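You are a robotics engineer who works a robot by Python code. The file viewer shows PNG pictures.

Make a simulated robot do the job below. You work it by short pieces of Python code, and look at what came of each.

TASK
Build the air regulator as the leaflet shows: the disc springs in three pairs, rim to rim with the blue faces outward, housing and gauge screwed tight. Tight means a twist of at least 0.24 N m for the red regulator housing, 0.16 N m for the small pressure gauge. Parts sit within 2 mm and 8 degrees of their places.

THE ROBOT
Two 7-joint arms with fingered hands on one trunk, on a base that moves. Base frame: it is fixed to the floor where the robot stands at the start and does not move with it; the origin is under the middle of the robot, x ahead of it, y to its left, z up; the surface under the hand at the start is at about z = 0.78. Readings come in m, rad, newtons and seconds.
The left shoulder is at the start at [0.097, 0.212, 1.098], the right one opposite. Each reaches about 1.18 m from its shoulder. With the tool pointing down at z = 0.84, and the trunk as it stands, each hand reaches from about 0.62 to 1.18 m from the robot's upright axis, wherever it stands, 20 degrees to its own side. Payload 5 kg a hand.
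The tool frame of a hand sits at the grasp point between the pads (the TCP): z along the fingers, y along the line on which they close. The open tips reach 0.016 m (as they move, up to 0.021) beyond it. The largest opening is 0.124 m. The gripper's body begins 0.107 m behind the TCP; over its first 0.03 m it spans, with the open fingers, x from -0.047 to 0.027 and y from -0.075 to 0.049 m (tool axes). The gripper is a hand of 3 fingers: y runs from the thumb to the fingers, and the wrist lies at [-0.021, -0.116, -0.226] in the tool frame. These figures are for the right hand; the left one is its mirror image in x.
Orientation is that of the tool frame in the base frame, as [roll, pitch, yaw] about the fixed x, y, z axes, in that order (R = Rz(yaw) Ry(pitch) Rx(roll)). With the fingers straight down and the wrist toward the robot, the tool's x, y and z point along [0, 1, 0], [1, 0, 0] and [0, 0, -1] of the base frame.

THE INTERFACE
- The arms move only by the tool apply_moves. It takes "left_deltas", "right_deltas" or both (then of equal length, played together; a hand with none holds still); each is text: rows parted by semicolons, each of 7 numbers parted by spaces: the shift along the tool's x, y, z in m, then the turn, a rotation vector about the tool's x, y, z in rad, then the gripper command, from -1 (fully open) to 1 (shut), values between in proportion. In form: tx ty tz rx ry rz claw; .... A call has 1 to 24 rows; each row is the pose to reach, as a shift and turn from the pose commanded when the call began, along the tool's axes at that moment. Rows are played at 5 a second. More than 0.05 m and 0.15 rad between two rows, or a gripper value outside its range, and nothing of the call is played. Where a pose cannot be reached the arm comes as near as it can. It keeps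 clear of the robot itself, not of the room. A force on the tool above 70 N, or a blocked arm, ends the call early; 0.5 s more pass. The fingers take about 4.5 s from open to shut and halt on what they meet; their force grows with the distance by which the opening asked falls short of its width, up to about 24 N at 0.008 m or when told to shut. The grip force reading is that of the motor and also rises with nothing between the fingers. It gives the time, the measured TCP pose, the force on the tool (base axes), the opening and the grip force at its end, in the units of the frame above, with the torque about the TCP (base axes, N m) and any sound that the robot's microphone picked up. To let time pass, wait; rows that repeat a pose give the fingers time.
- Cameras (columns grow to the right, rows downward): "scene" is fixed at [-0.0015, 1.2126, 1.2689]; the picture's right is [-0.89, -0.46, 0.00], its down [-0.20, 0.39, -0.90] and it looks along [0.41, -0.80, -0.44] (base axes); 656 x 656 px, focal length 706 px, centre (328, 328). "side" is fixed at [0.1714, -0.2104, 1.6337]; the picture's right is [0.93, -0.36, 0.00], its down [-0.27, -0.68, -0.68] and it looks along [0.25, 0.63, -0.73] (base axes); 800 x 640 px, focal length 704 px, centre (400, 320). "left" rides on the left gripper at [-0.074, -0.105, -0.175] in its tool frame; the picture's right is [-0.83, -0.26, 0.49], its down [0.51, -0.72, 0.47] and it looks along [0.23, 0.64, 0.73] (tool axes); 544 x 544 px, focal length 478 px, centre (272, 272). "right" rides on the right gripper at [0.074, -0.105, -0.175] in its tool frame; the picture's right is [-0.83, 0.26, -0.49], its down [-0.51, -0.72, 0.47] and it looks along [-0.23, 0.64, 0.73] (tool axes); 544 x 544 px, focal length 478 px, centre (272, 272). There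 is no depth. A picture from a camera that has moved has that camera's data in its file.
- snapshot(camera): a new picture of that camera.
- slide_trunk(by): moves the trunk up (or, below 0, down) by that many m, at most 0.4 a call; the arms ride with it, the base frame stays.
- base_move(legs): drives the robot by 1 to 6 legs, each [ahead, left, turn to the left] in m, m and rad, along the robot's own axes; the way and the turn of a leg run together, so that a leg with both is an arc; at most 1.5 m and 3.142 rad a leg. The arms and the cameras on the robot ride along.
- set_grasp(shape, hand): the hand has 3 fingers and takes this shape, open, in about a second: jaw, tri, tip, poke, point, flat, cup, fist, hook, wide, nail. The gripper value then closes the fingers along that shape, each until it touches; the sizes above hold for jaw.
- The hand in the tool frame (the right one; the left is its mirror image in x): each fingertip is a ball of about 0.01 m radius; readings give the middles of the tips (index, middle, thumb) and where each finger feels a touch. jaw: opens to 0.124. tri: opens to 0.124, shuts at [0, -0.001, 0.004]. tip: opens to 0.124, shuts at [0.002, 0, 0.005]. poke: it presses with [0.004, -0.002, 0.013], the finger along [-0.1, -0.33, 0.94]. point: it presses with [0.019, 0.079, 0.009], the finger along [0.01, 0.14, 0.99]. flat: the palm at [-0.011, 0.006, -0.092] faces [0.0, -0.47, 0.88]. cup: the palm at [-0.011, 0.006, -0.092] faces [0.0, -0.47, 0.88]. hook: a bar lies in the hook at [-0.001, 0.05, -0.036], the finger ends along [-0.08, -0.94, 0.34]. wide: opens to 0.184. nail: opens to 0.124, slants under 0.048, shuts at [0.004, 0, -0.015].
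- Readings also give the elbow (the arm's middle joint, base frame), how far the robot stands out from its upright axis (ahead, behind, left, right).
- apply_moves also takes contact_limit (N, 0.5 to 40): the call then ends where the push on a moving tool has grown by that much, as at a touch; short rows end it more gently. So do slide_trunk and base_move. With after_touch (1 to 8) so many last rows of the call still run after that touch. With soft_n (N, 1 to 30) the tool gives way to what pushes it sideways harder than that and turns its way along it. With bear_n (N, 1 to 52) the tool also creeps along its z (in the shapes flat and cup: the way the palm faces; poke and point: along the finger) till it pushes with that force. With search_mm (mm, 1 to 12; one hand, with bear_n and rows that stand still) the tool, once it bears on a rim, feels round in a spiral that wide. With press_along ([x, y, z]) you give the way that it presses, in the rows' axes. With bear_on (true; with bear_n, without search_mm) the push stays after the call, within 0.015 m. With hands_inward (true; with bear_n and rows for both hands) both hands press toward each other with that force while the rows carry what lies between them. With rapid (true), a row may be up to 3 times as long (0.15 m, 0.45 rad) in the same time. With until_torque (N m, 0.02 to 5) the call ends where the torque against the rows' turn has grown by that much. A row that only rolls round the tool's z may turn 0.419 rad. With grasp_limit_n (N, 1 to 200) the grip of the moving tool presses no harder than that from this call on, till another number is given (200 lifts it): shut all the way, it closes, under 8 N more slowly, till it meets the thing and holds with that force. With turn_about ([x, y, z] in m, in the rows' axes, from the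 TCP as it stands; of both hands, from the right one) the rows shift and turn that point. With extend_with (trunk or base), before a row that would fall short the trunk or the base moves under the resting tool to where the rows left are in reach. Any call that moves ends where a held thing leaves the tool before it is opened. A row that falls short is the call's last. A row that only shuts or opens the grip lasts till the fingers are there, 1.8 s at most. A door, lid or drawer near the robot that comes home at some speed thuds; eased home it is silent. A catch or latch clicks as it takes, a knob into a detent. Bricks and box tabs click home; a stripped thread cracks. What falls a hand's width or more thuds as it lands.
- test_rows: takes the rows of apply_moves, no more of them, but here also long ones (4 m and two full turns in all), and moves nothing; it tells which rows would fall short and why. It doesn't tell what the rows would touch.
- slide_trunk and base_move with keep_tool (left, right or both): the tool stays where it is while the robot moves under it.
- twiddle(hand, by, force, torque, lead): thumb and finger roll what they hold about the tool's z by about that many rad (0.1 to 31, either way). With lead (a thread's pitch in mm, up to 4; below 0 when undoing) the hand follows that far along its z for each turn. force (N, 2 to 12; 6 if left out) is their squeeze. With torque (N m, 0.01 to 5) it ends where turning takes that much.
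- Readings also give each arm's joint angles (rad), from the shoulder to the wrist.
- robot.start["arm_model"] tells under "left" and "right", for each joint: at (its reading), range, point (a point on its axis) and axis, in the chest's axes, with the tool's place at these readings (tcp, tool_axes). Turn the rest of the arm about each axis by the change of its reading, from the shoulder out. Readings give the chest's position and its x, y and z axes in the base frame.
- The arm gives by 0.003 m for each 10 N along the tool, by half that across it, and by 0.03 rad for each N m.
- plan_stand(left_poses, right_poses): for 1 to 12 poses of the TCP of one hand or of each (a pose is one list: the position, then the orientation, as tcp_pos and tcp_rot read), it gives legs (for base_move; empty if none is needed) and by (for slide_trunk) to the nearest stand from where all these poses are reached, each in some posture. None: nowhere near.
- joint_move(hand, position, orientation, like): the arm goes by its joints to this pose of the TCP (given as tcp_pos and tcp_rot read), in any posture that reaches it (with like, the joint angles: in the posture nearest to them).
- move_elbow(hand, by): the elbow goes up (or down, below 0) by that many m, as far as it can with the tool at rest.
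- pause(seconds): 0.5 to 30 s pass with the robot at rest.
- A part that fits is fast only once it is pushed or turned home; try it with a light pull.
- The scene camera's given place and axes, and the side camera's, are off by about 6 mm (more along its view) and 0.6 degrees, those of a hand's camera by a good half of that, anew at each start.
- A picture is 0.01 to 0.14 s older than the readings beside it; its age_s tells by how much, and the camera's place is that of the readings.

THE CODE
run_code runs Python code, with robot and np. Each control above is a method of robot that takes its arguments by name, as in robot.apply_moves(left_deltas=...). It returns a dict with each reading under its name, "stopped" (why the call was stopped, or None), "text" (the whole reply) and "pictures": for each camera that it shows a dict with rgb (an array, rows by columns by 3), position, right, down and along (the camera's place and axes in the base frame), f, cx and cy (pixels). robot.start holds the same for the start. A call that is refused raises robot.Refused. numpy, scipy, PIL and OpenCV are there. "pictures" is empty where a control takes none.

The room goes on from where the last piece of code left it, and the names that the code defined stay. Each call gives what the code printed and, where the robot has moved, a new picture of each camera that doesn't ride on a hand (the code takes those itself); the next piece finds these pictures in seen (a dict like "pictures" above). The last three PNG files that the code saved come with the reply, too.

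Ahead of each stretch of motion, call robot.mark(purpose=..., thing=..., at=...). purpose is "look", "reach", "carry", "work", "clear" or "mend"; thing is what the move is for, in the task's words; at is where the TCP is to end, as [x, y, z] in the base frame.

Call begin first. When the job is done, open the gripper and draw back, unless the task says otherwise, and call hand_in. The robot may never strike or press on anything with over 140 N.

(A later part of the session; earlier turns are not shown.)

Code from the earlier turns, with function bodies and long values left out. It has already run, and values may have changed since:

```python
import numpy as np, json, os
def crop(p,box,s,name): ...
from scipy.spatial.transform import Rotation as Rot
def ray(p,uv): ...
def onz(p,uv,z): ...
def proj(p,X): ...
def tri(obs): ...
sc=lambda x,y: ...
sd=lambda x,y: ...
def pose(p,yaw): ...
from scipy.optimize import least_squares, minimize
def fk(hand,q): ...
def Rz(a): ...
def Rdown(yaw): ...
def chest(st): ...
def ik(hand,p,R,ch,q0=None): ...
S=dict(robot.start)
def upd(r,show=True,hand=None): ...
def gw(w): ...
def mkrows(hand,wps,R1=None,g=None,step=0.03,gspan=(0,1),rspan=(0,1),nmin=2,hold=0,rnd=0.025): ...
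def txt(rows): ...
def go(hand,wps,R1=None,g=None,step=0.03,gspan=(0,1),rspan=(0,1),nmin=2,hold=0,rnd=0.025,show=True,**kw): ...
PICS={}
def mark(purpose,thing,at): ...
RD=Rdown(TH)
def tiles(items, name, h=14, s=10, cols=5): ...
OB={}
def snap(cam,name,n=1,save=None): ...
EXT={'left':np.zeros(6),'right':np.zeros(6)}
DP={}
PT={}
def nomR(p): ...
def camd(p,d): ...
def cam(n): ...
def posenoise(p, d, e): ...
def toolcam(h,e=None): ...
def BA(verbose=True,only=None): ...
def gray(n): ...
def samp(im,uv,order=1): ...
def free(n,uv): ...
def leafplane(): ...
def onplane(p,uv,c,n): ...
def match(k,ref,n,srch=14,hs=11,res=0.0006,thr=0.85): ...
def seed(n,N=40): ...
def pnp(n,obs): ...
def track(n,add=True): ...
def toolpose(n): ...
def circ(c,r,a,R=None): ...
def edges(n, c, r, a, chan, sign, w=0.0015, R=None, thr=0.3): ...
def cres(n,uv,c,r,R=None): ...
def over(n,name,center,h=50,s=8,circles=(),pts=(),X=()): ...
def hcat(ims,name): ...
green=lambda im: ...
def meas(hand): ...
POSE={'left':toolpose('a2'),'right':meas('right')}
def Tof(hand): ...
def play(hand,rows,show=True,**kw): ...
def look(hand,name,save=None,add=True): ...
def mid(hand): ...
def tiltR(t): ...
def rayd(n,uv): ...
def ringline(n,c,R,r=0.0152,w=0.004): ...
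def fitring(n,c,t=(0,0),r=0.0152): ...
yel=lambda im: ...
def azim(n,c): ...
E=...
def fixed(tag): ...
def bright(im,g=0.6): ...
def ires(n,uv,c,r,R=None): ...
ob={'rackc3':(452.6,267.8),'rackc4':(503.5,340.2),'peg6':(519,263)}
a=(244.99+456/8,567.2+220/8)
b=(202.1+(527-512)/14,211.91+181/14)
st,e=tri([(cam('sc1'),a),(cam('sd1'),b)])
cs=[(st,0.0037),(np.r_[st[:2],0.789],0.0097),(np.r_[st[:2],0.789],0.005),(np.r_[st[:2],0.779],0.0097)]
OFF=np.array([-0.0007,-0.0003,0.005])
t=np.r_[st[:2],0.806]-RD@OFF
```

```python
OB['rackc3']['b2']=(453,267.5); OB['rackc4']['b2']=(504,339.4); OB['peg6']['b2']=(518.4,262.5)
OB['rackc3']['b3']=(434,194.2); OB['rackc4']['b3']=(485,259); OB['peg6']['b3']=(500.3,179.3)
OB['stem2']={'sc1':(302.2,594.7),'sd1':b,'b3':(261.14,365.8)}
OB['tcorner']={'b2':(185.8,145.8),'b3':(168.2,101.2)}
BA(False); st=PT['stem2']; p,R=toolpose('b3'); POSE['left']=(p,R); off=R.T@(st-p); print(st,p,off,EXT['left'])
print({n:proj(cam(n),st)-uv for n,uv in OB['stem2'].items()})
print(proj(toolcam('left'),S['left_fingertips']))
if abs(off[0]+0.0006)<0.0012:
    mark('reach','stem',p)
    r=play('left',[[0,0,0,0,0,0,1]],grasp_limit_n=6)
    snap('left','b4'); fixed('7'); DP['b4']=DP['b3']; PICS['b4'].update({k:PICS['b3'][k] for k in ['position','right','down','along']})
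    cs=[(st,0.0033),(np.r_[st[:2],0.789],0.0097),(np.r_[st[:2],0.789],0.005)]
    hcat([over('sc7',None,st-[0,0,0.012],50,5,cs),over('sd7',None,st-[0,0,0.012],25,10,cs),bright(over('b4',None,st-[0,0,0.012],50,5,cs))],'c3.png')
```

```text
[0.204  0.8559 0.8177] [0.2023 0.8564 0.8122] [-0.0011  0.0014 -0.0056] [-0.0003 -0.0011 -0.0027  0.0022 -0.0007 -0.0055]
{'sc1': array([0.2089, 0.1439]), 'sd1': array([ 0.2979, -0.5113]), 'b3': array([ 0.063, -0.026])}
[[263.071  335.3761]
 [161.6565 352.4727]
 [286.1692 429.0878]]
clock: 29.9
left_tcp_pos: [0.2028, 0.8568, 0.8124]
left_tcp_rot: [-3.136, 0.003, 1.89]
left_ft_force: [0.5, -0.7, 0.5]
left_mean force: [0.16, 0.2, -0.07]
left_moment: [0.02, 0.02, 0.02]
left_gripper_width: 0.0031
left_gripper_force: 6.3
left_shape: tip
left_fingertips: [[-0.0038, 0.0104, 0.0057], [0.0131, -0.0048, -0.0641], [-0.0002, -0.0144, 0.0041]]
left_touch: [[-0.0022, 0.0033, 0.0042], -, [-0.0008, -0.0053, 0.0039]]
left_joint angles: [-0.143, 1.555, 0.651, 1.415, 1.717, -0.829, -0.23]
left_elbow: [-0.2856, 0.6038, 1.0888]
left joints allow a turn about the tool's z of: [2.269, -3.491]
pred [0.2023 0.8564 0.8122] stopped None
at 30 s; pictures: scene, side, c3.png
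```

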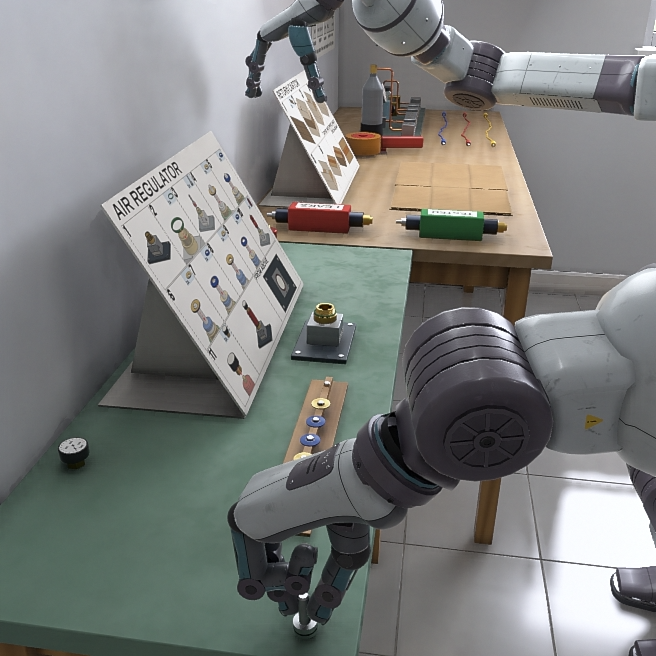

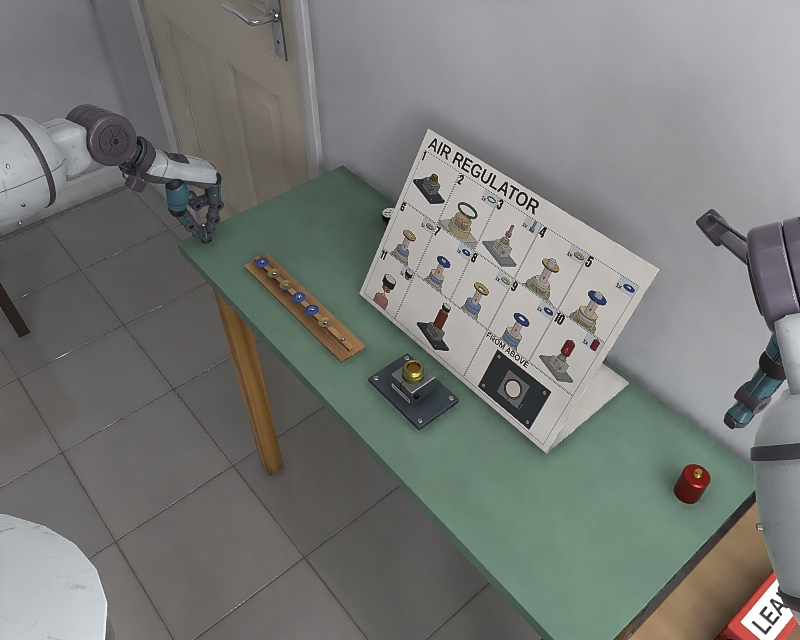

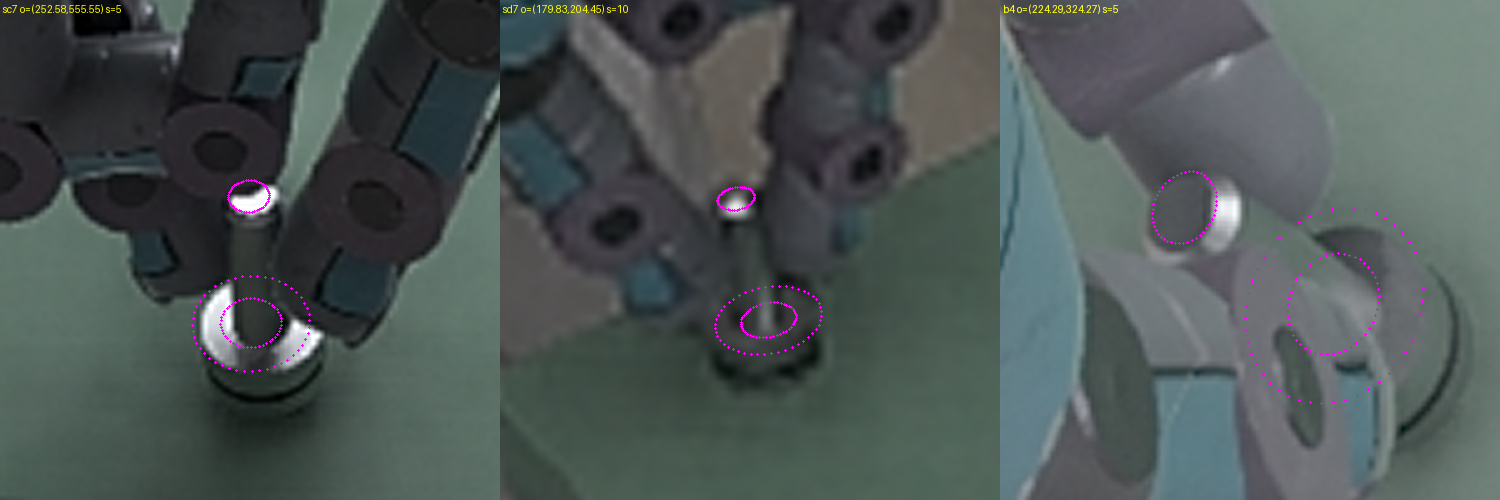

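```python
ENK=[e for e in E]
def fitNK():
    s=least_squares(lambda x:np.concatenate([cres(n,e,np.r_[x[:2],x[i]],x[4])/(0.0001 if n[0]=='a' else 0.0003) for n,i,e in ENK]),[0.4257,0.39,0.8295,0.8199,0.0167],loss='soft_l1',x_scale=0.001); x=s.x
    print('neck',x); return np.r_[x[:2],x[3]+0.0198]
NK=fitNK()
p0,R0=POSE['left']; held=np.array([-0.001,-0.001,0.033])
Rt=RD@Rot.from_rotvec([-0.04,0,0]).as_matrix()
t=NK+[0,0,0.006]-Rt@held
mark('carry','stem',t-[0,0,0.013])
r=go('left',[p0+[0,0,0.075],t+[0,0,0.025],t],Rt,None,step=0.04,rspan=(0.15,0.85))
look('left','b5',save='c1.png',add=False); fixed('8')
cs=[(NK,0.0105),(NK,0.0128)]
hcat([over('sc8',None,NK+[0,0,0.018],26,10,cs),bright(over('sd8',None,NK+[0,0,0.018],26,10,cs)),bright(over('b5',None,NK+[0,0,0.018],52,5,cs))],'c3.png')
```

```text
neck [0.4262 0.3904 0.8286 0.8191 0.0167]
clock: 34.6
left_tcp_pos: [0.4276, 0.3914, 0.8795]
left_tcp_rot: [3.096, -0.001, 1.893]
left_ft_force: [0.3, -0.3, -1.3]
left_moment: [0.0, 0.05, -0.02]
left_gripper_width: 0.003
left_gripper_force: 5.6
left_shape: tip
left_fingertips: [[-0.0038, 0.0104, 0.0057], [0.0127, -0.0026, -0.0711], [-0.0002, -0.0149, 0.0038]]
left_touch: [[-0.0019, 0.0044, 0.005], -, [-0.0013, -0.0062, 0.0043]]
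left_joint angles: [-0.346, 2.119, 0.836, 2.112, 1.035, -0.93, 1.286]
left_elbow: [-0.0587, 0.591, 1.2327]
left joints allow a turn about the tool's z of: [3.84, -2.094]
pred [0.4256 0.3913 0.8779] stopped None
track b5 28 0.04 [-0.0019 -0.0001  0.0004 -0.0002  0.0003 -0.0008]
pose [0.4271 0.3921 0.878 ] [-0.0464 -0.0008 -0.001 ]
at 35 s; pictures: scene, side, c1.png, c3.png
```

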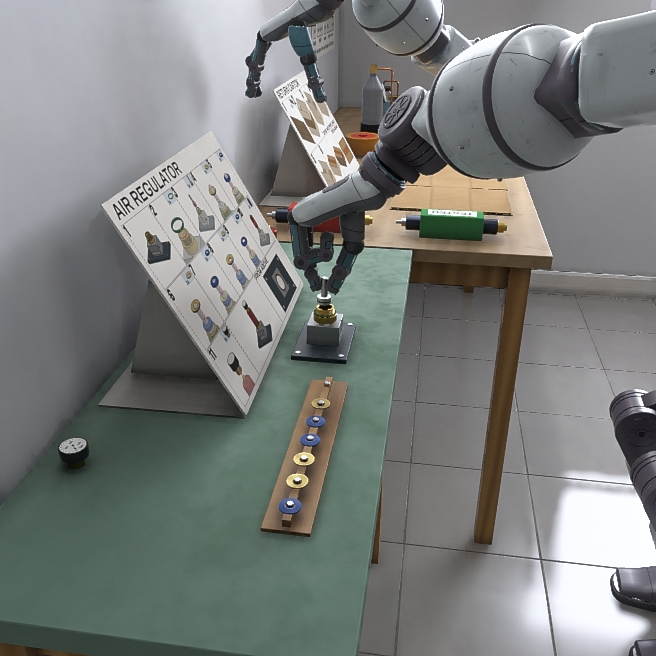

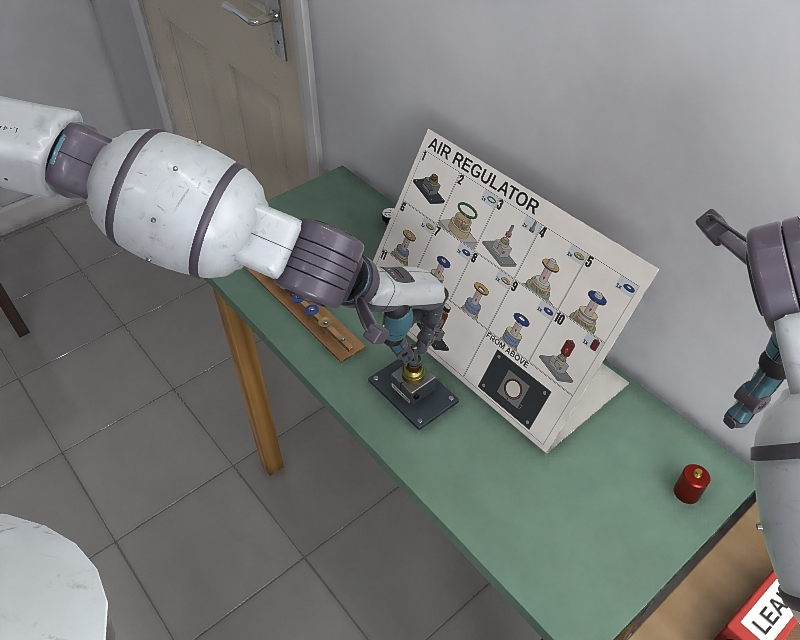

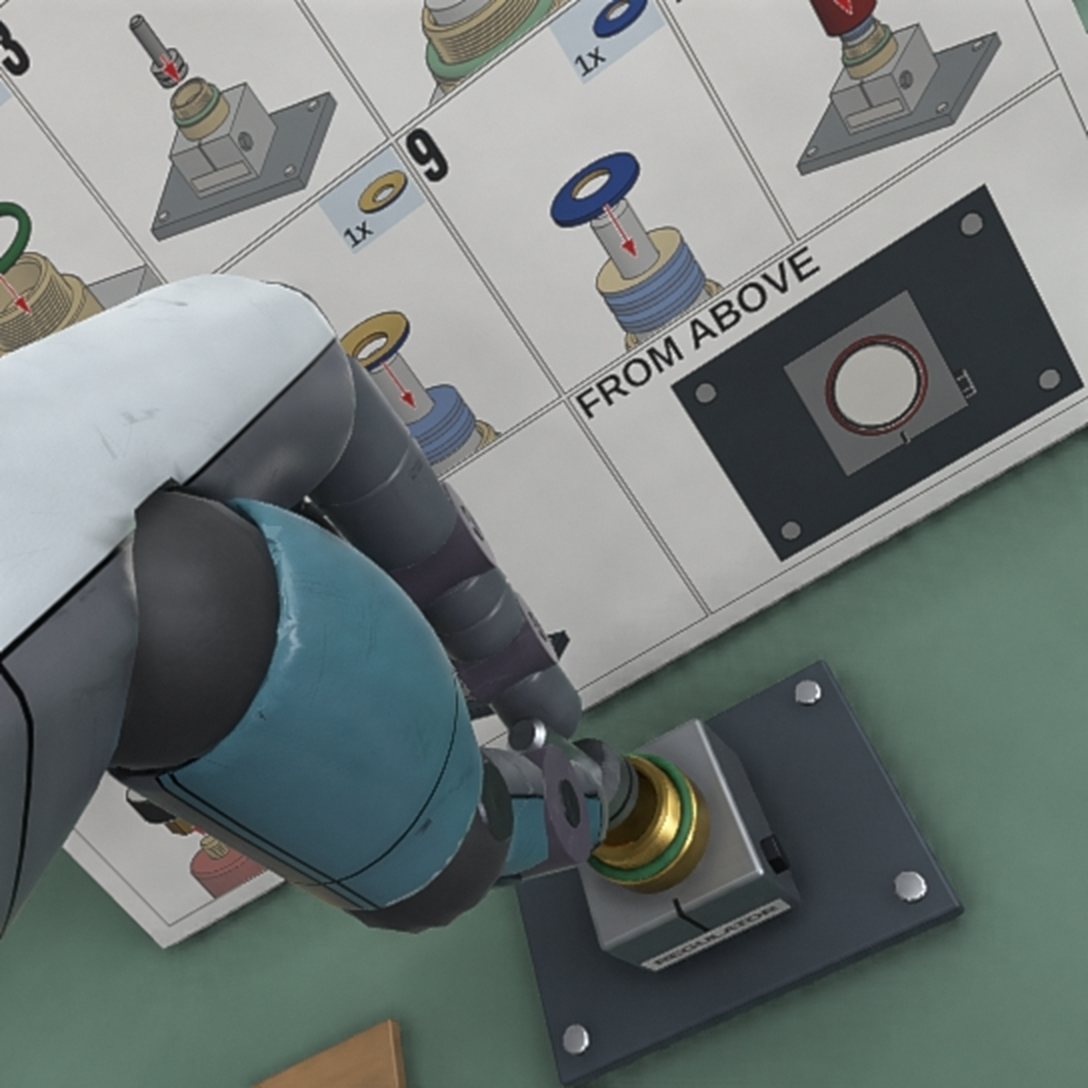

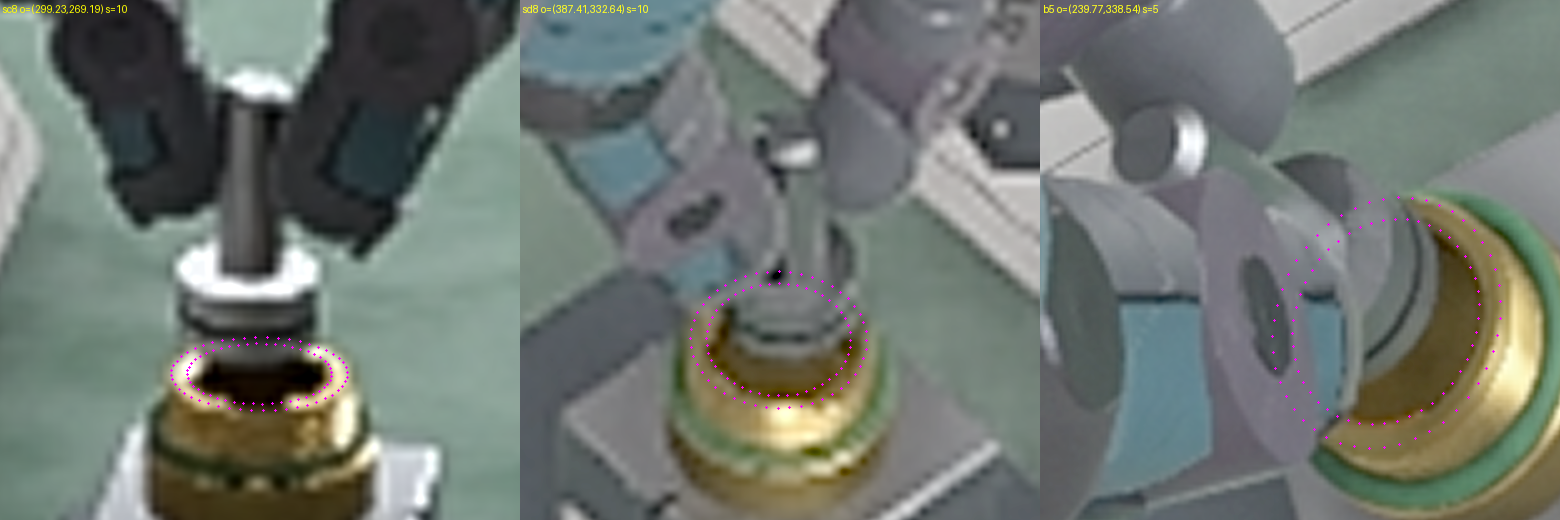

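```python
U=lambda o,s,x0,pts:(np.array(pts,float)-[x0,0])/s+o
oc,od,ob_=np.array([299.23,269.19]),np.array([387.41,332.64]),np.array([239.77,338.54])
tp={'sc8':U(oc,10,0,(258,83)),'b5':U(ob_,5,1040,(1146,140))}; fl=U(oc,10,0,(247,269))
arc=U(ob_,5,1040,[(1420,208),(1433,235),(1438,265),(1434,300),(1418,335),(1395,358),(1370,371)])
arc2=U(od,10,520,[(735,338),(760,352),(790,357),(820,352),(845,336)])
arc3=U(ob_,5,1040,[(1290,158),(1320,154),(1345,160)])
def f(x):
    R=tiltR(x[3:5]); a=R[:,2]; b=x[:3]
    return np.r_[proj(cam('sc8'),b+a*0.0387)-tp['sc8'],proj(cam('b5'),b+a*0.0387)-tp['b5'],proj(cam('sc8'),b+a*0.010)-fl,ires('b5',arc,b+a*0.0005,x[5],R),ires('sd8',arc2,b+a*0.0005,x[5],R)*0.5,ires('b5',arc3,b+a*0.01,x[5],R),(x[5]-0.0098)/0.0004]
s=least_squares(f,np.r_[NK+[0,0,0.006],0,0,0.0098],x_scale=[.001]*3+[.05]*2+[.001]); xs=s.x; print(xs,s.fun,xs[:3]-NK)
R=tiltR(xs[3:5]); a=R[:,2]; cs=[(xs[:3],xs[5],R),(xs[:3]+a*.01,xs[5],R),(xs[:3]+a*.0387,0.0035,R)]
hcat([over('sc8',None,NK+[0,0,0.018],26,10,cs),bright(over('sd8',None,NK+[0,0,0.018],26,10,cs)),bright(over('b5',None,NK+[0,0,0.018],52,5,cs))],'c3.png')
cs=[(NK-[0,0,0.001],0.0105),(NK-[0,0,0.007],0.0105)]
hcat([bright(over(n,None,NK-[0,0,0.002],36,7,cs)) for n in ['a1','a2','a7']],'c2.png')
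```

```text
[ 0.4278  0.3905  0.8457 -0.0148 -0.0061  0.0097] [-0.8032 -0.0503  0.1247  0.3323  0.2895 -0.2905 -0.5071  0.0357  0.1608 -0.0064 -0.2164 -0.0251  0.2771 -0.1243 -0.0686 -0.0639 -0.0905 -0.0999 -0.2029
  0.2141  0.5943 -0.2307] [0.0016 0.0001 0.0068]
at 35 s; pictures: c3.png, c2.png
```

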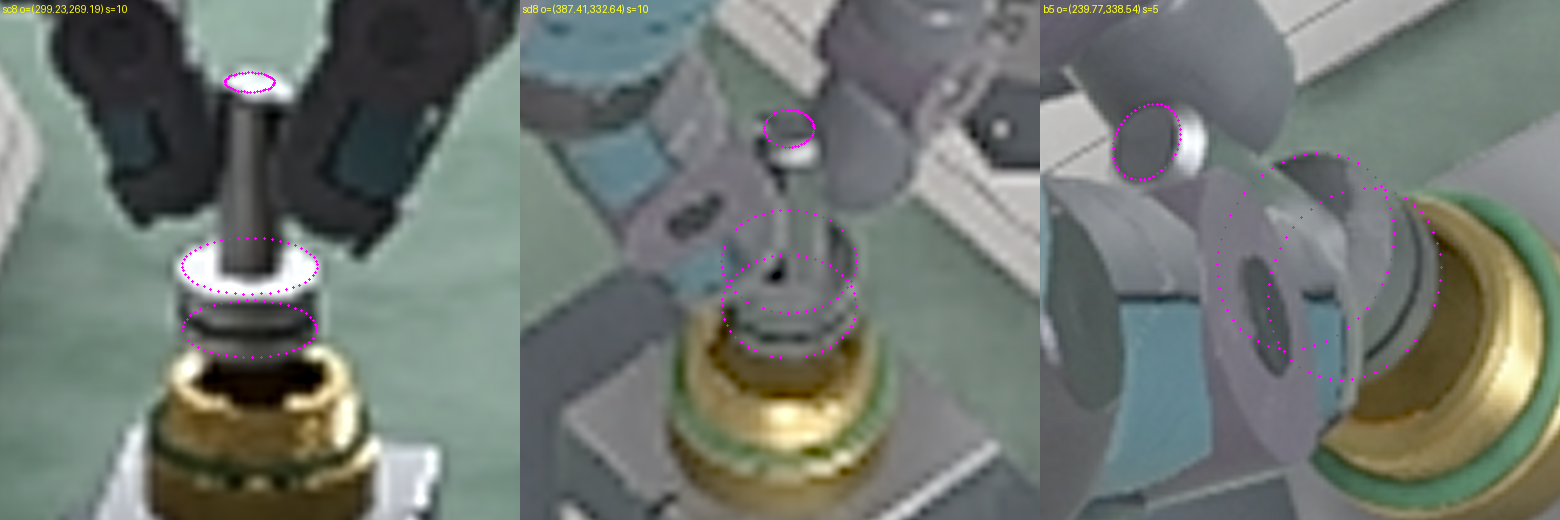

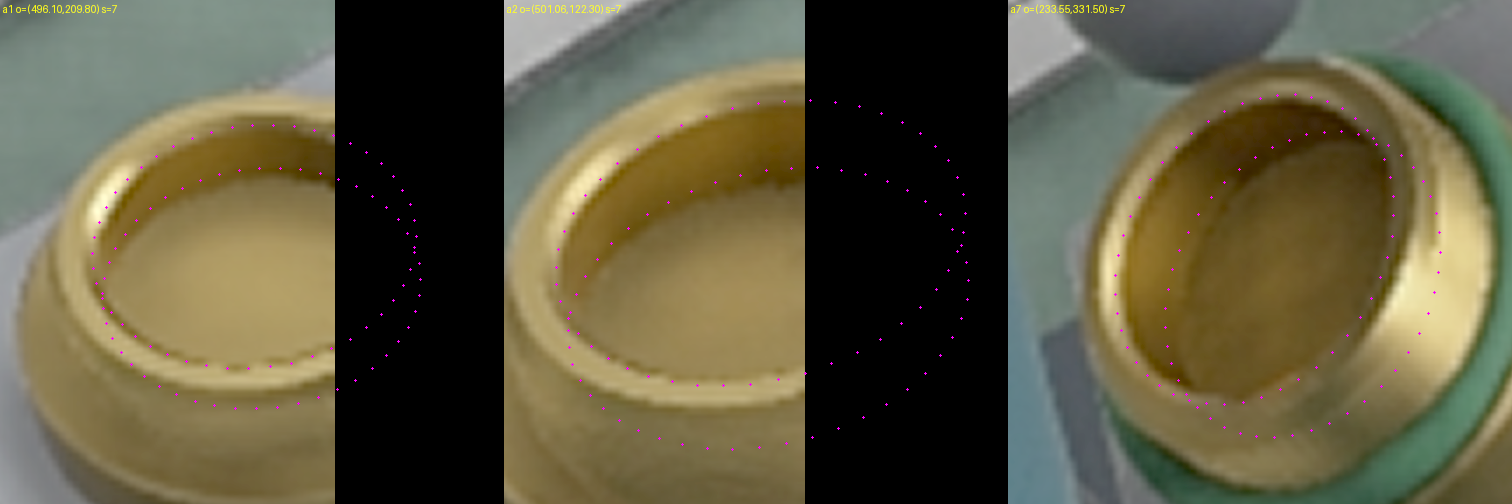

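```python
p0=POSE['left'][0]; d=np.r_[NK[:2]-xs[:2],0]; t=p0+d-[0,0,0.0148]
mark('carry','stem',t)
r=go('left',[p0+d-[0,0,0.002],t],None,None,step=0.003,rnd=0.001,contact_limit=2.5)
look('left','b6',add=False); fixed('8')
cs=[(NK+[0,0,0.002],0.0098),(NK+[0,0,0.0307],0.0035)]
hcat([over('sc8',None,NK+[0,0,0.012],26,10,cs),bright(over('sd8',None,NK+[0,0,0.012],26,10,cs)),bright(over('b6',None,NK+[0,0,0.012],52,5,cs))],'c3.png')
```

```text
clock: 36.5
left_tcp_pos: [0.4268, 0.3912, 0.8652]
left_tcp_rot: [3.096, -0.001, 1.893]
left_ft_force: [1.0, -0.2, 1.9]
left_moment: [-0.02, -0.02, -0.05]
left_gripper_width: 0.0018
left_gripper_force: 6.0
left_shape: tip
left_fingertips: [[-0.0038, 0.0104, 0.0057], [0.0127, -0.0026, -0.0711], [-0.0016, -0.0136, 0.0043]]
left_touch: [[-0.0025, 0.0039, 0.0047], -, [-0.0016, -0.006, 0.0034]]
left_joint angles: [-0.365, 2.119, 0.827, 2.115, 1.0, -0.92, 1.309]
left_elbow: [-0.0579, 0.5922, 1.2278]
left joints allow a turn about the tool's z of: [3.84, -2.094]
pred [0.4255 0.3921 0.8632] stopped None
track b6 28 0.03 [-0.0007 -0.0004 -0.0001  0.0001 -0.      0.0005]
pose [0.4256 0.3921 0.8641] [-0.0466 -0.0011 -0.0006]
at 37 s; pictures: scene, side, c3.png
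```

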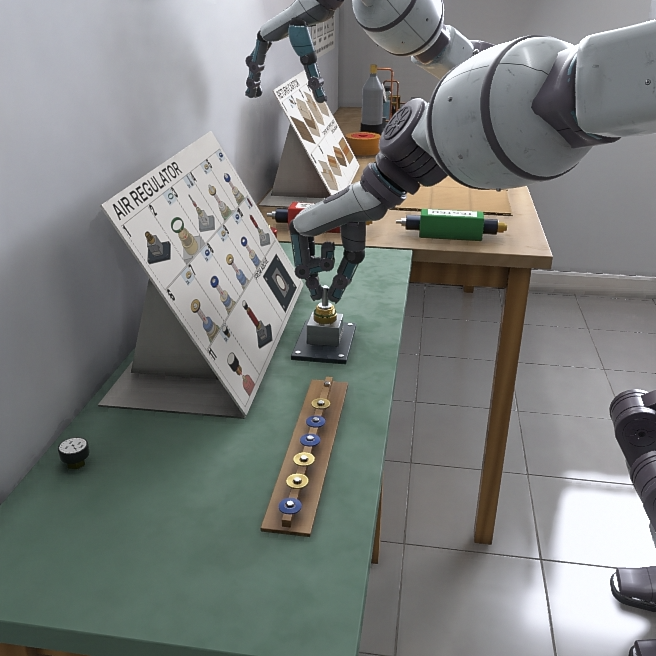

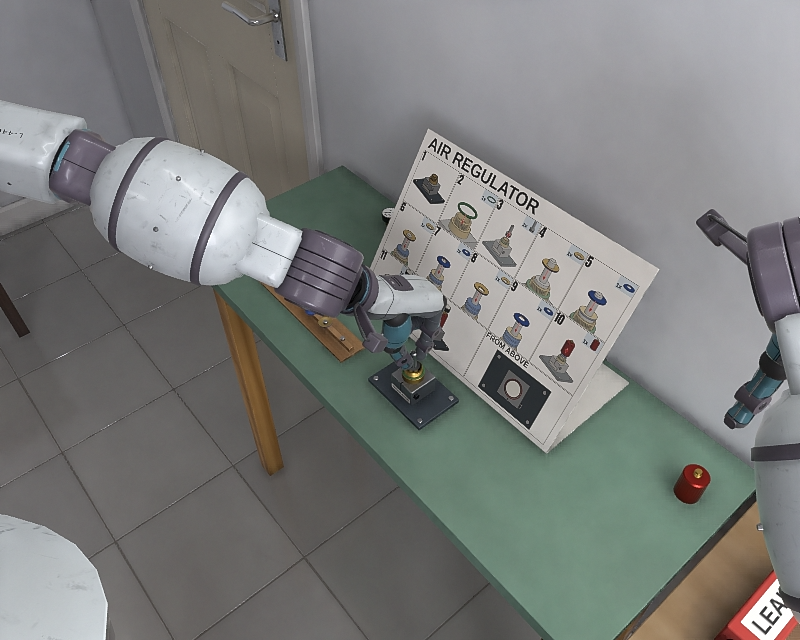

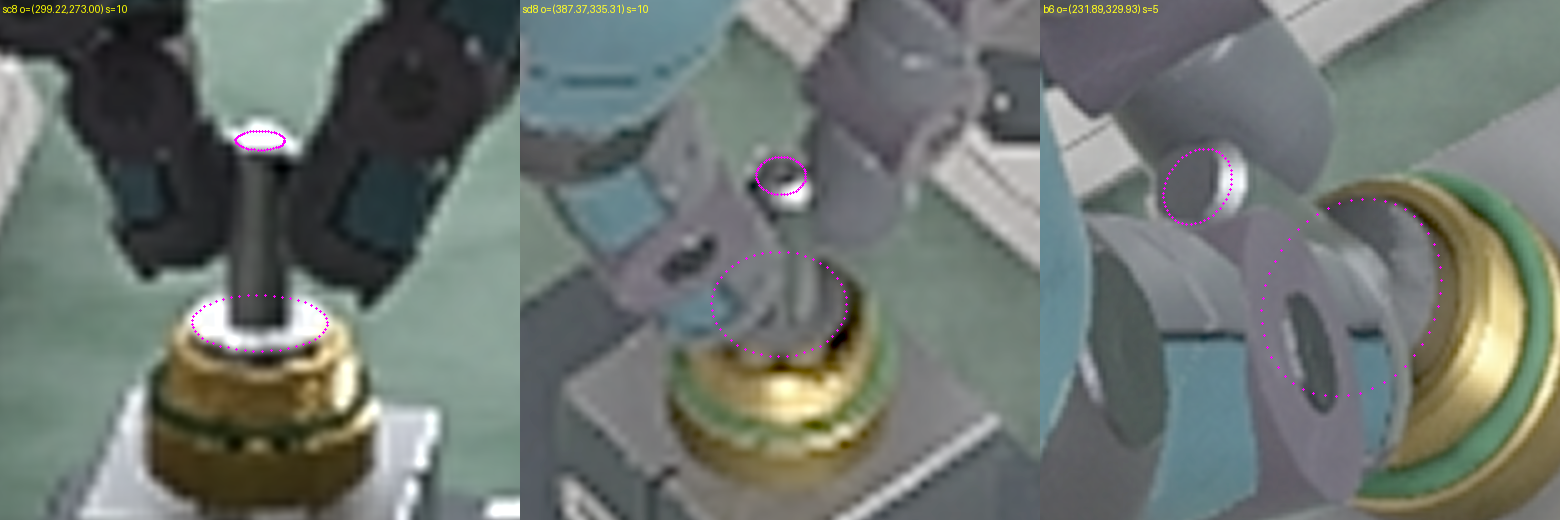

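```python
mark('clear','stem',POSE['left'][0])
r=play('left',[[0,0,0,0,0,0,gw(0.02)]])
look('left','b7'); fixed('9')
hcat([over('sc9',None,NK+[0,0,0.015],20,13,cs),bright(over('sd9',None,NK+[0,0,0.015],20,13,cs)),bright(over('b7',None,NK+[0,0,0.015],37,7,cs))],'c1.png')
D={i:PT[f'peg{i}'].copy() for i in range(1,7)}; print(D)
def dc(i,zo,zi): return [(np.r_[D[i][:2],zo],0.012),(np.r_[D[i][:2],zi],0.0055)]
hcat([bright(over(n,None,D[6],36,7,dc(6,0.7945,0.796)),0.8) for n in ['b1','b2','b3']],'c2.png')
hcat([bright(over('a3',None,D[3],36,7,dc(3,0.7945,0.796)),0.8),bright(over('a3',None,D[4],36,7,dc(4,0.796,0.7945)),0.8),bright(over('a2',None,D[4],36,7,dc(4,0.796,0.7945)),0.8)],'c3.png')
```

```text
clock: 37.9
left_tcp_pos: [0.4265, 0.3908, 0.8643]
left_tcp_rot: [3.096, -0.001, 1.893]
left_ft_force: [-0.8, -0.6, 0.2]
left_mean force: [0.0, 0.07, 0.76]
left_moment: [0.0, 0.0, 0.0]
left_gripper_width: 0.0189
left_gripper_force: 0.2
left_shape: tip
left_fingertips: [[-0.0017, 0.0194, 0.0047], [0.0119, -0.0042, -0.06], [-0.0012, -0.0209, 0.0039]]
left_joint angles: [-0.367, 2.119, 0.827, 2.115, 0.998, -0.92, 1.311]
left_elbow: [-0.0579, 0.5922, 1.2278]
left joints allow a turn about the tool's z of: [3.84, -2.094]
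pred [0.4256 0.3921 0.8641] stopped None
track b7 28 0.04 [-0.0003 -0.0003 -0.0001  0.0004 -0.0014  0.0021]
pose [0.4255 0.3922 0.863 ] [-0.0457 -0.001  -0.0009]
{1: array([0.3428, 0.5623, 0.7962]), 2: array([0.3305, 0.5977, 0.7964]), 3: array([0.3183, 0.6341, 0.7963]), 4: array([0.3063, 0.67  , 0.7965]), 5: array([0.2943, 0.7062, 0.7961]), 6: array([0.2819, 0.7425, 0.7968])}
at 38 s; pictures: scene, side, c1.png, c2.png, c3.png
```

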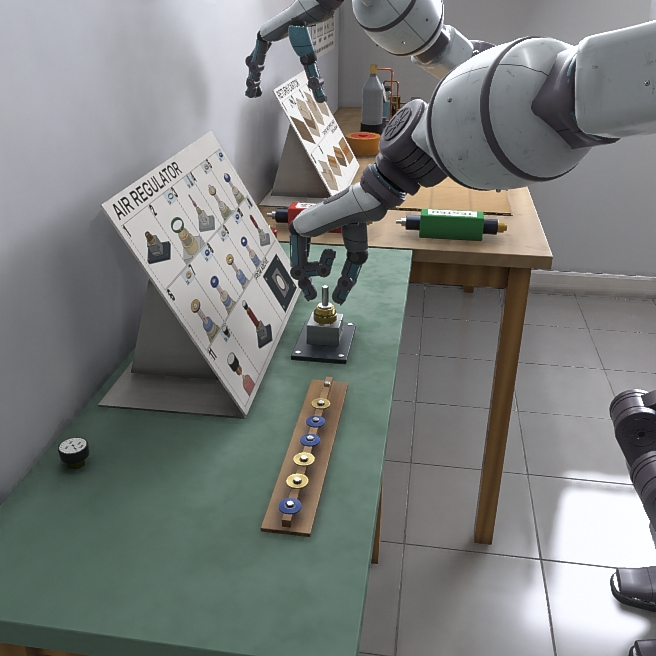

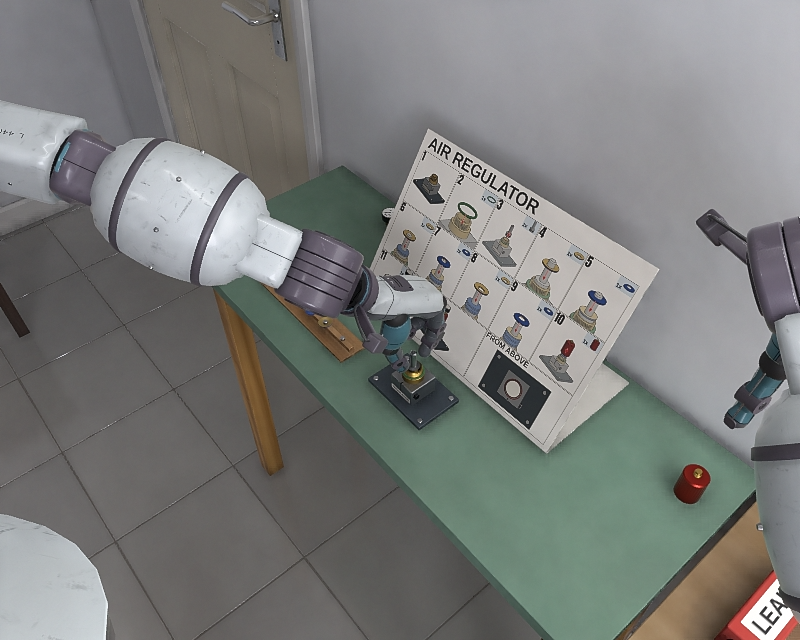

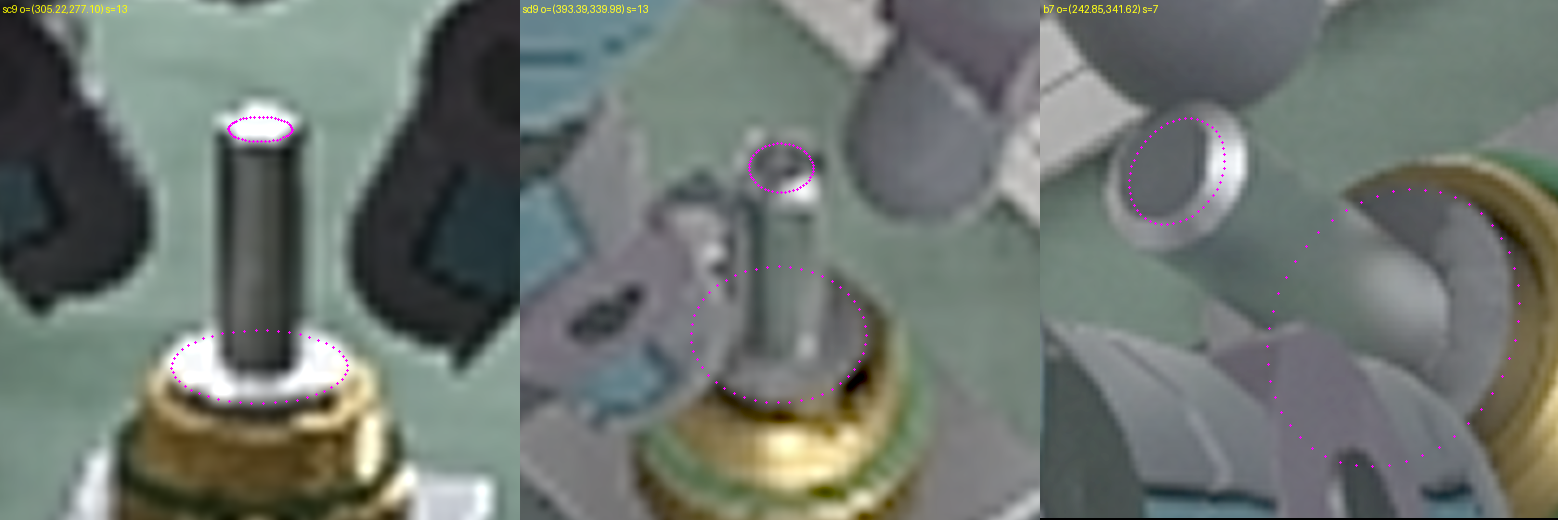

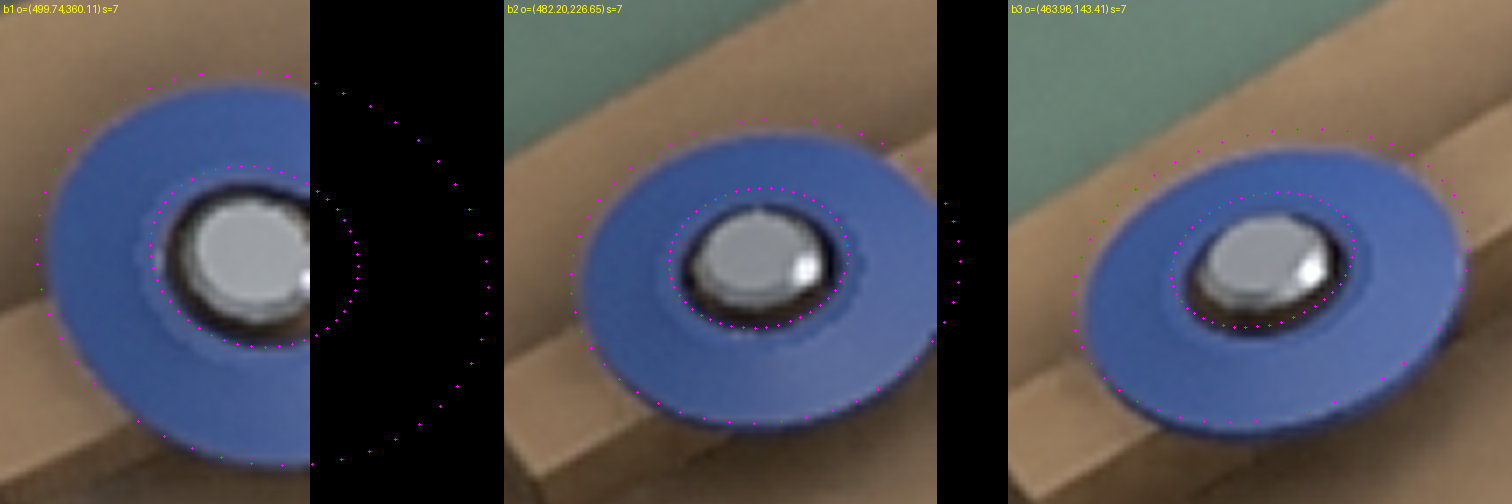

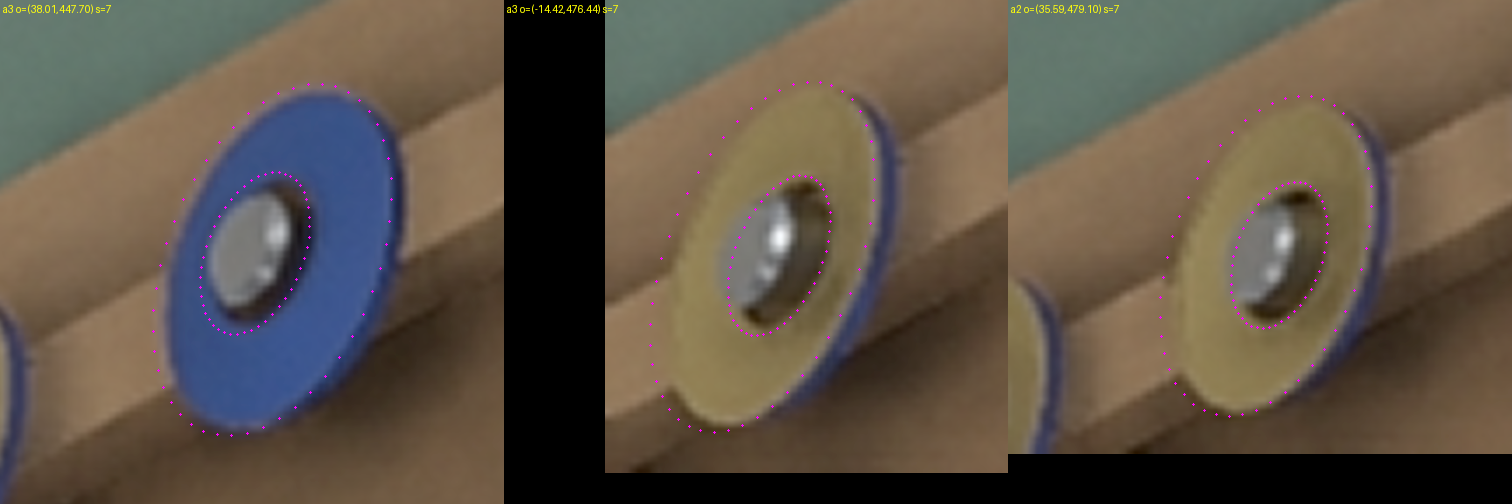

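```python
TOP=onz(cam('b7'),np.array([242.85,341.62])+np.array([1170-1040,167])/7,0.8699); print(TOP,TOP-NK,tri([(cam('b7'),np.array([242.85,341.62])+np.array([130,167])/7),(cam('sc9'),np.array([305.22,277.1])+np.array([260,127])/13)]))
OFFD=np.array([-0.0012,-0.0004,0.0047])
def getdisc(i,zc,tag,name):
    p0=POSE['left'][0]; t=np.r_[D[i][:2],zc]-RD@OFFD
    mark('reach',name,t)
    go('left',[np.r_[p0[:2],0.897],t+[0,0,0.05],t+[0,0,0.012]],RD,gw(0.032),step=0.04,gspan=(0.15,0.7),rspan=(0.15,0.8),show=False)
    print(S['stopped'],S['left_gripper_width'],S['left_fingertips'])
    look('left',tag+'h',add=False)
    return t
t=getdisc(1,0.7945,'d1','disc spring 1')
over('d1h','c1.png',D[1],70,5,[(np.r_[D[1][:2],0.795],0.0115)])
```

```text
[0.4264 0.3907 0.8699] [0.0002 0.0003 0.031 ] (array([0.4263, 0.3906, 0.87  ]), [0.0001, 0.0001])
None 0.03 [[-0.0015, 0.025, 0.0048], [0.0119, -0.0033, -0.0568], [0.0008, -0.0266, 0.0049]]
track d1h 14 0.08 [ 0.0002 -0.0006  0.0002 -0.0009  0.0002 -0.0002]
pose [0.3426 0.5634 0.8117] [ 0.0066 -0.0004 -0.006 ]
at 40 s; pictures: scene, side, c1.png
```

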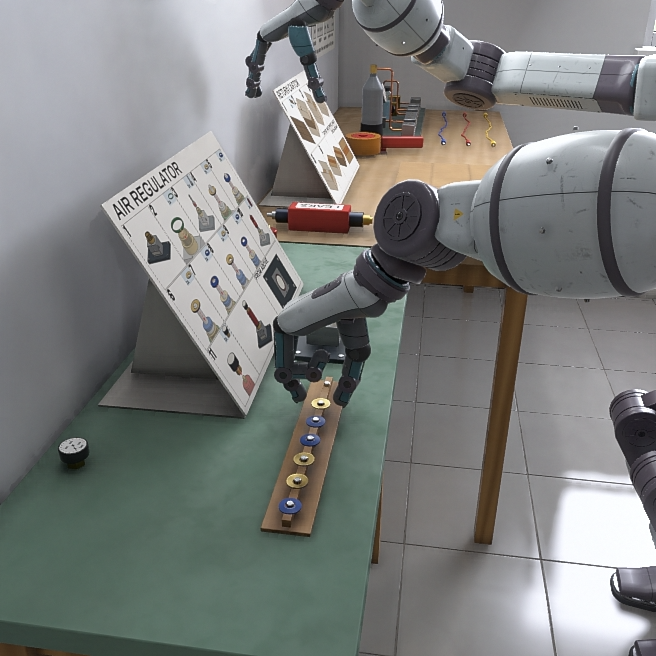

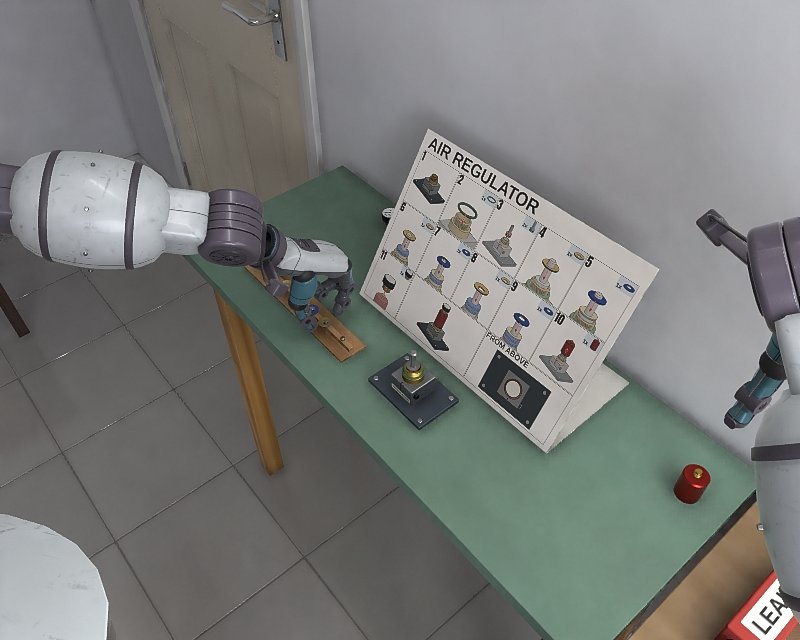

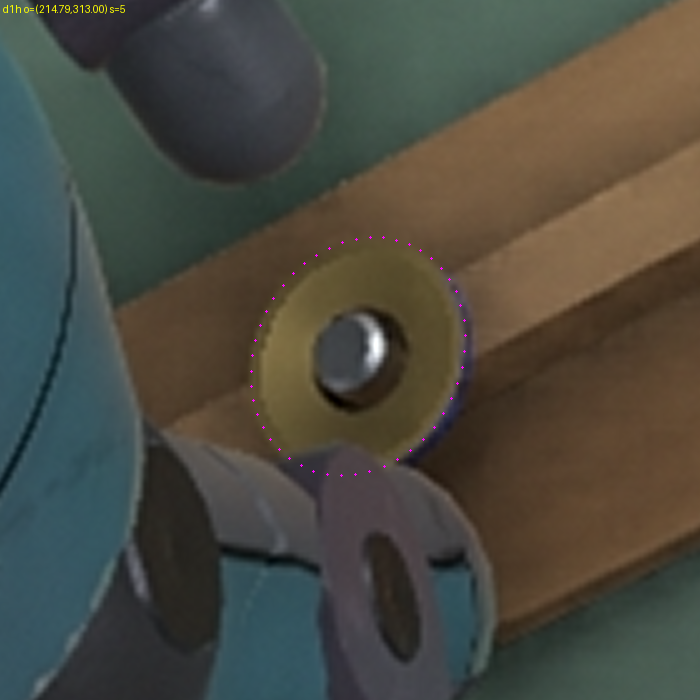

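```python
def gripdisc(t,tag,i):
    r=go('left',[t],RD,None,step=0.006,contact_limit=3,show=False); print(r['stopped'],r['left_ft_force'])
    r=play('left',[[0,0,0,0,0,0,1]],grasp_limit_n=4)
    look('left',tag+'g',add=False); fixed('g')
    cs=[(np.r_[D[i][:2],0.795],0.0112)]
    hcat([over('scg',None,D[i],26,10,cs),bright(over('sdg',None,D[i],26,10,cs)),bright(over(tag+'g',None,D[i],52,5,cs),0.8)],'c1.png')
gripdisc(t,'d1',1)
```

```text
None [-0.1, -0.1, -0.4]
clock: 42.3
left_tcp_pos: [0.3438, 0.5623, 0.7998]
left_tcp_rot: [3.136, 0.0, 1.888]
left_ft_force: [-0.5, 0.3, 0.1]
left_mean force: [0.24, 0.08, 0.0]
left_moment: [0.0, -0.04, 0.04]
left_gripper_width: 0.0234
left_gripper_force: 4.2
left_shape: tip
left_fingertips: [[-0.0024, 0.0228, 0.0056], [0.0121, -0.0053, -0.0641], [0.0, -0.0241, 0.0033]]
left_touch: [[0.005, 0.0236, 0.0155], -, [0.0078, -0.0256, 0.015]]
left_joint angles: [-0.298, 1.799, 0.665, 1.984, 1.1, -0.766, 0.84]
left_elbow: [-0.1927, 0.6147, 1.1553]
left joints allow a turn about the tool's z of: [3.491, -2.443]
pred [0.3429 0.5634 0.7993] stopped None
track d1g 12 0.12 [ 0.     -0.0011 -0.     -0.0006  0.0008  0.0003]
pose [0.3426 0.5628 0.7994] [-0.0048  0.0008  0.0014]
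at 42 s; pictures: scene, side, c1.png
```

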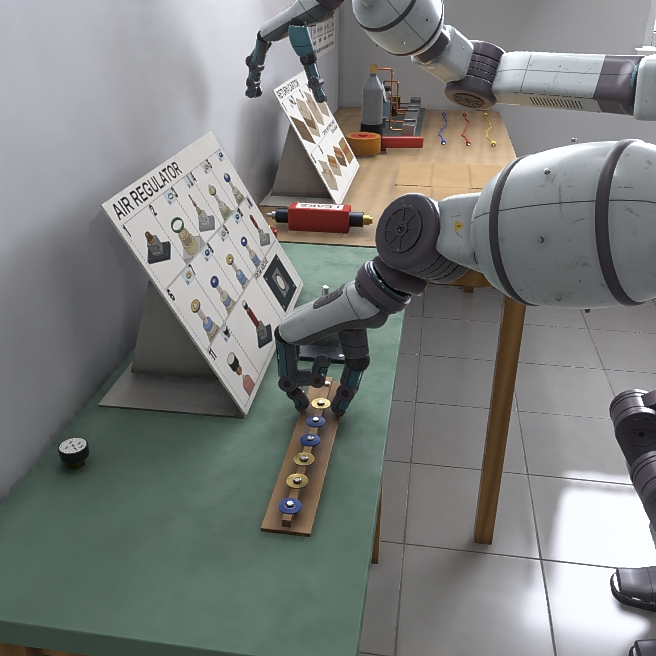

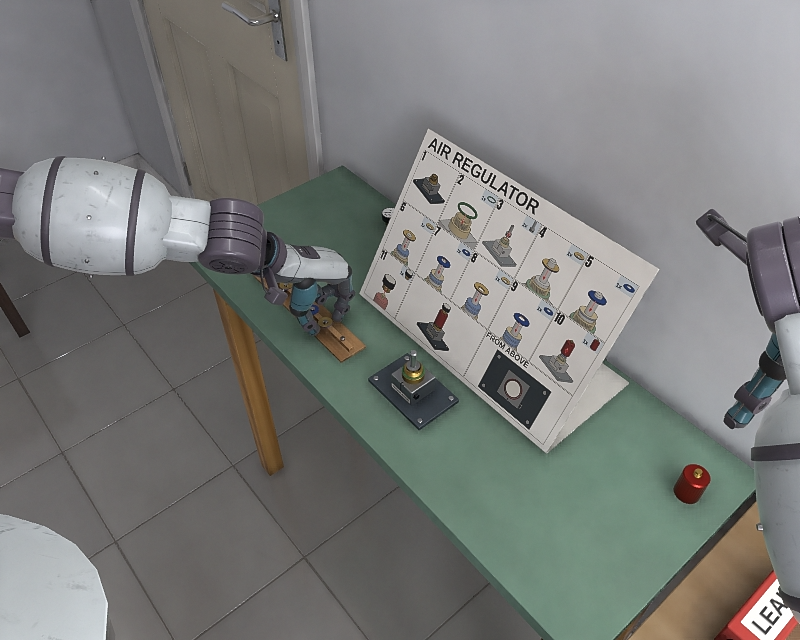

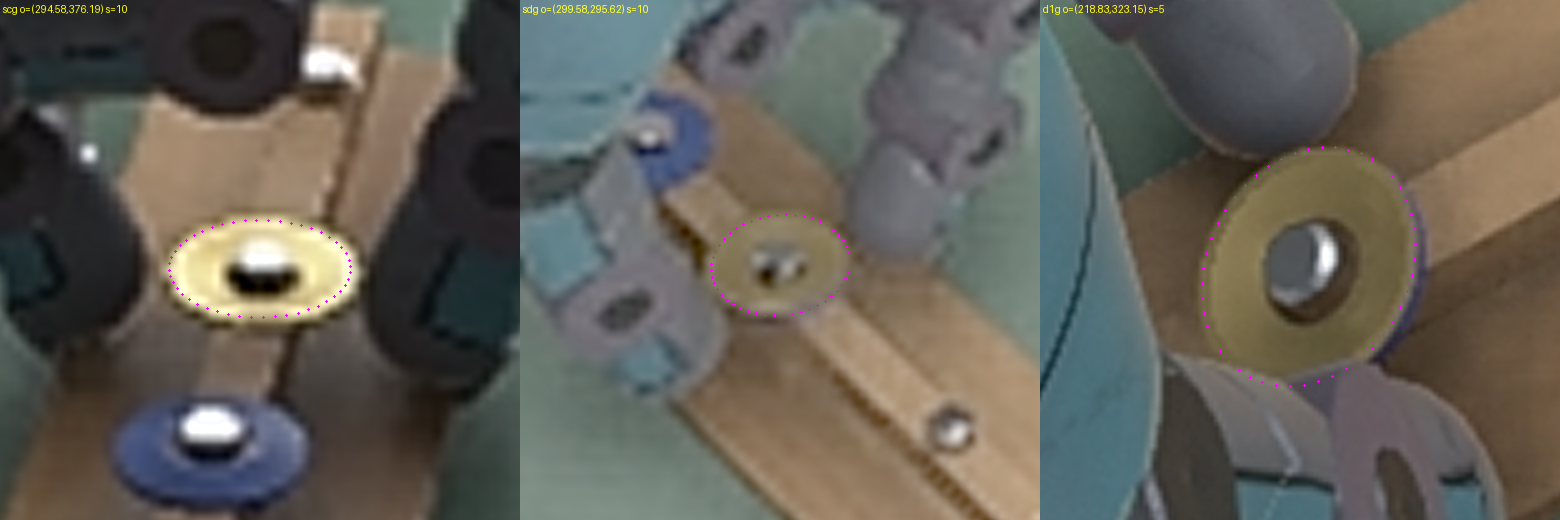

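```python
mark('mend','disc spring 1',POSE['left'][0]+[0,0,0.0015])
r=play('left',[[0,0,-0.0015,0,0,0,1]]*4,grasp_limit_n=4)
def showgrip(tag,i):
    look('left',tag+'g',add=False); fixed('g')
    cs=[(np.r_[D[i][:2],0.795],0.0112)]
    hcat([over('scg',None,D[i],26,10,cs),bright(over('sdg',None,D[i],26,10,cs)),bright(over(tag+'g',None,D[i],52,5,cs),0.8)],'c1.png')
showgrip('d1',1)
```

```text
clock: 43.2
left_tcp_pos: [0.3438, 0.5623, 0.7999]
left_tcp_rot: [3.137, 0.0, 1.888]
left_ft_force: [0.3, 0.3, -2.5]
left_mean force: [0.55, -0.12, -1.84]
left_moment: [0.02, -0.05, 0.02]
left_gripper_width: 0.0232
left_gripper_force: 3.9
left_shape: tip
left_fingertips: [[-0.0024, 0.0228, 0.0056], [0.0119, -0.0043, -0.0665], [0.0, -0.0241, 0.0033]]
left_touch: [[0.0055, 0.024, 0.0152], -, [0.008, -0.0255, 0.0151]]
left_joint angles: [-0.298, 1.799, 0.665, 1.983, 1.101, -0.766, 0.838]
left_elbow: [-0.1927, 0.6147, 1.1553]
left joints allow a turn about the tool's z of: [3.491, -2.443]
pred [0.3426 0.5628 0.8009] stopped None
track d1g 12 0.09 [ 0.     -0.0012  0.0001 -0.0007  0.0009  0.0004]
pose [0.3427 0.5629 0.7995] [-0.0037  0.0003  0.0014]
at 43 s; pictures: scene, side, c1.png
```

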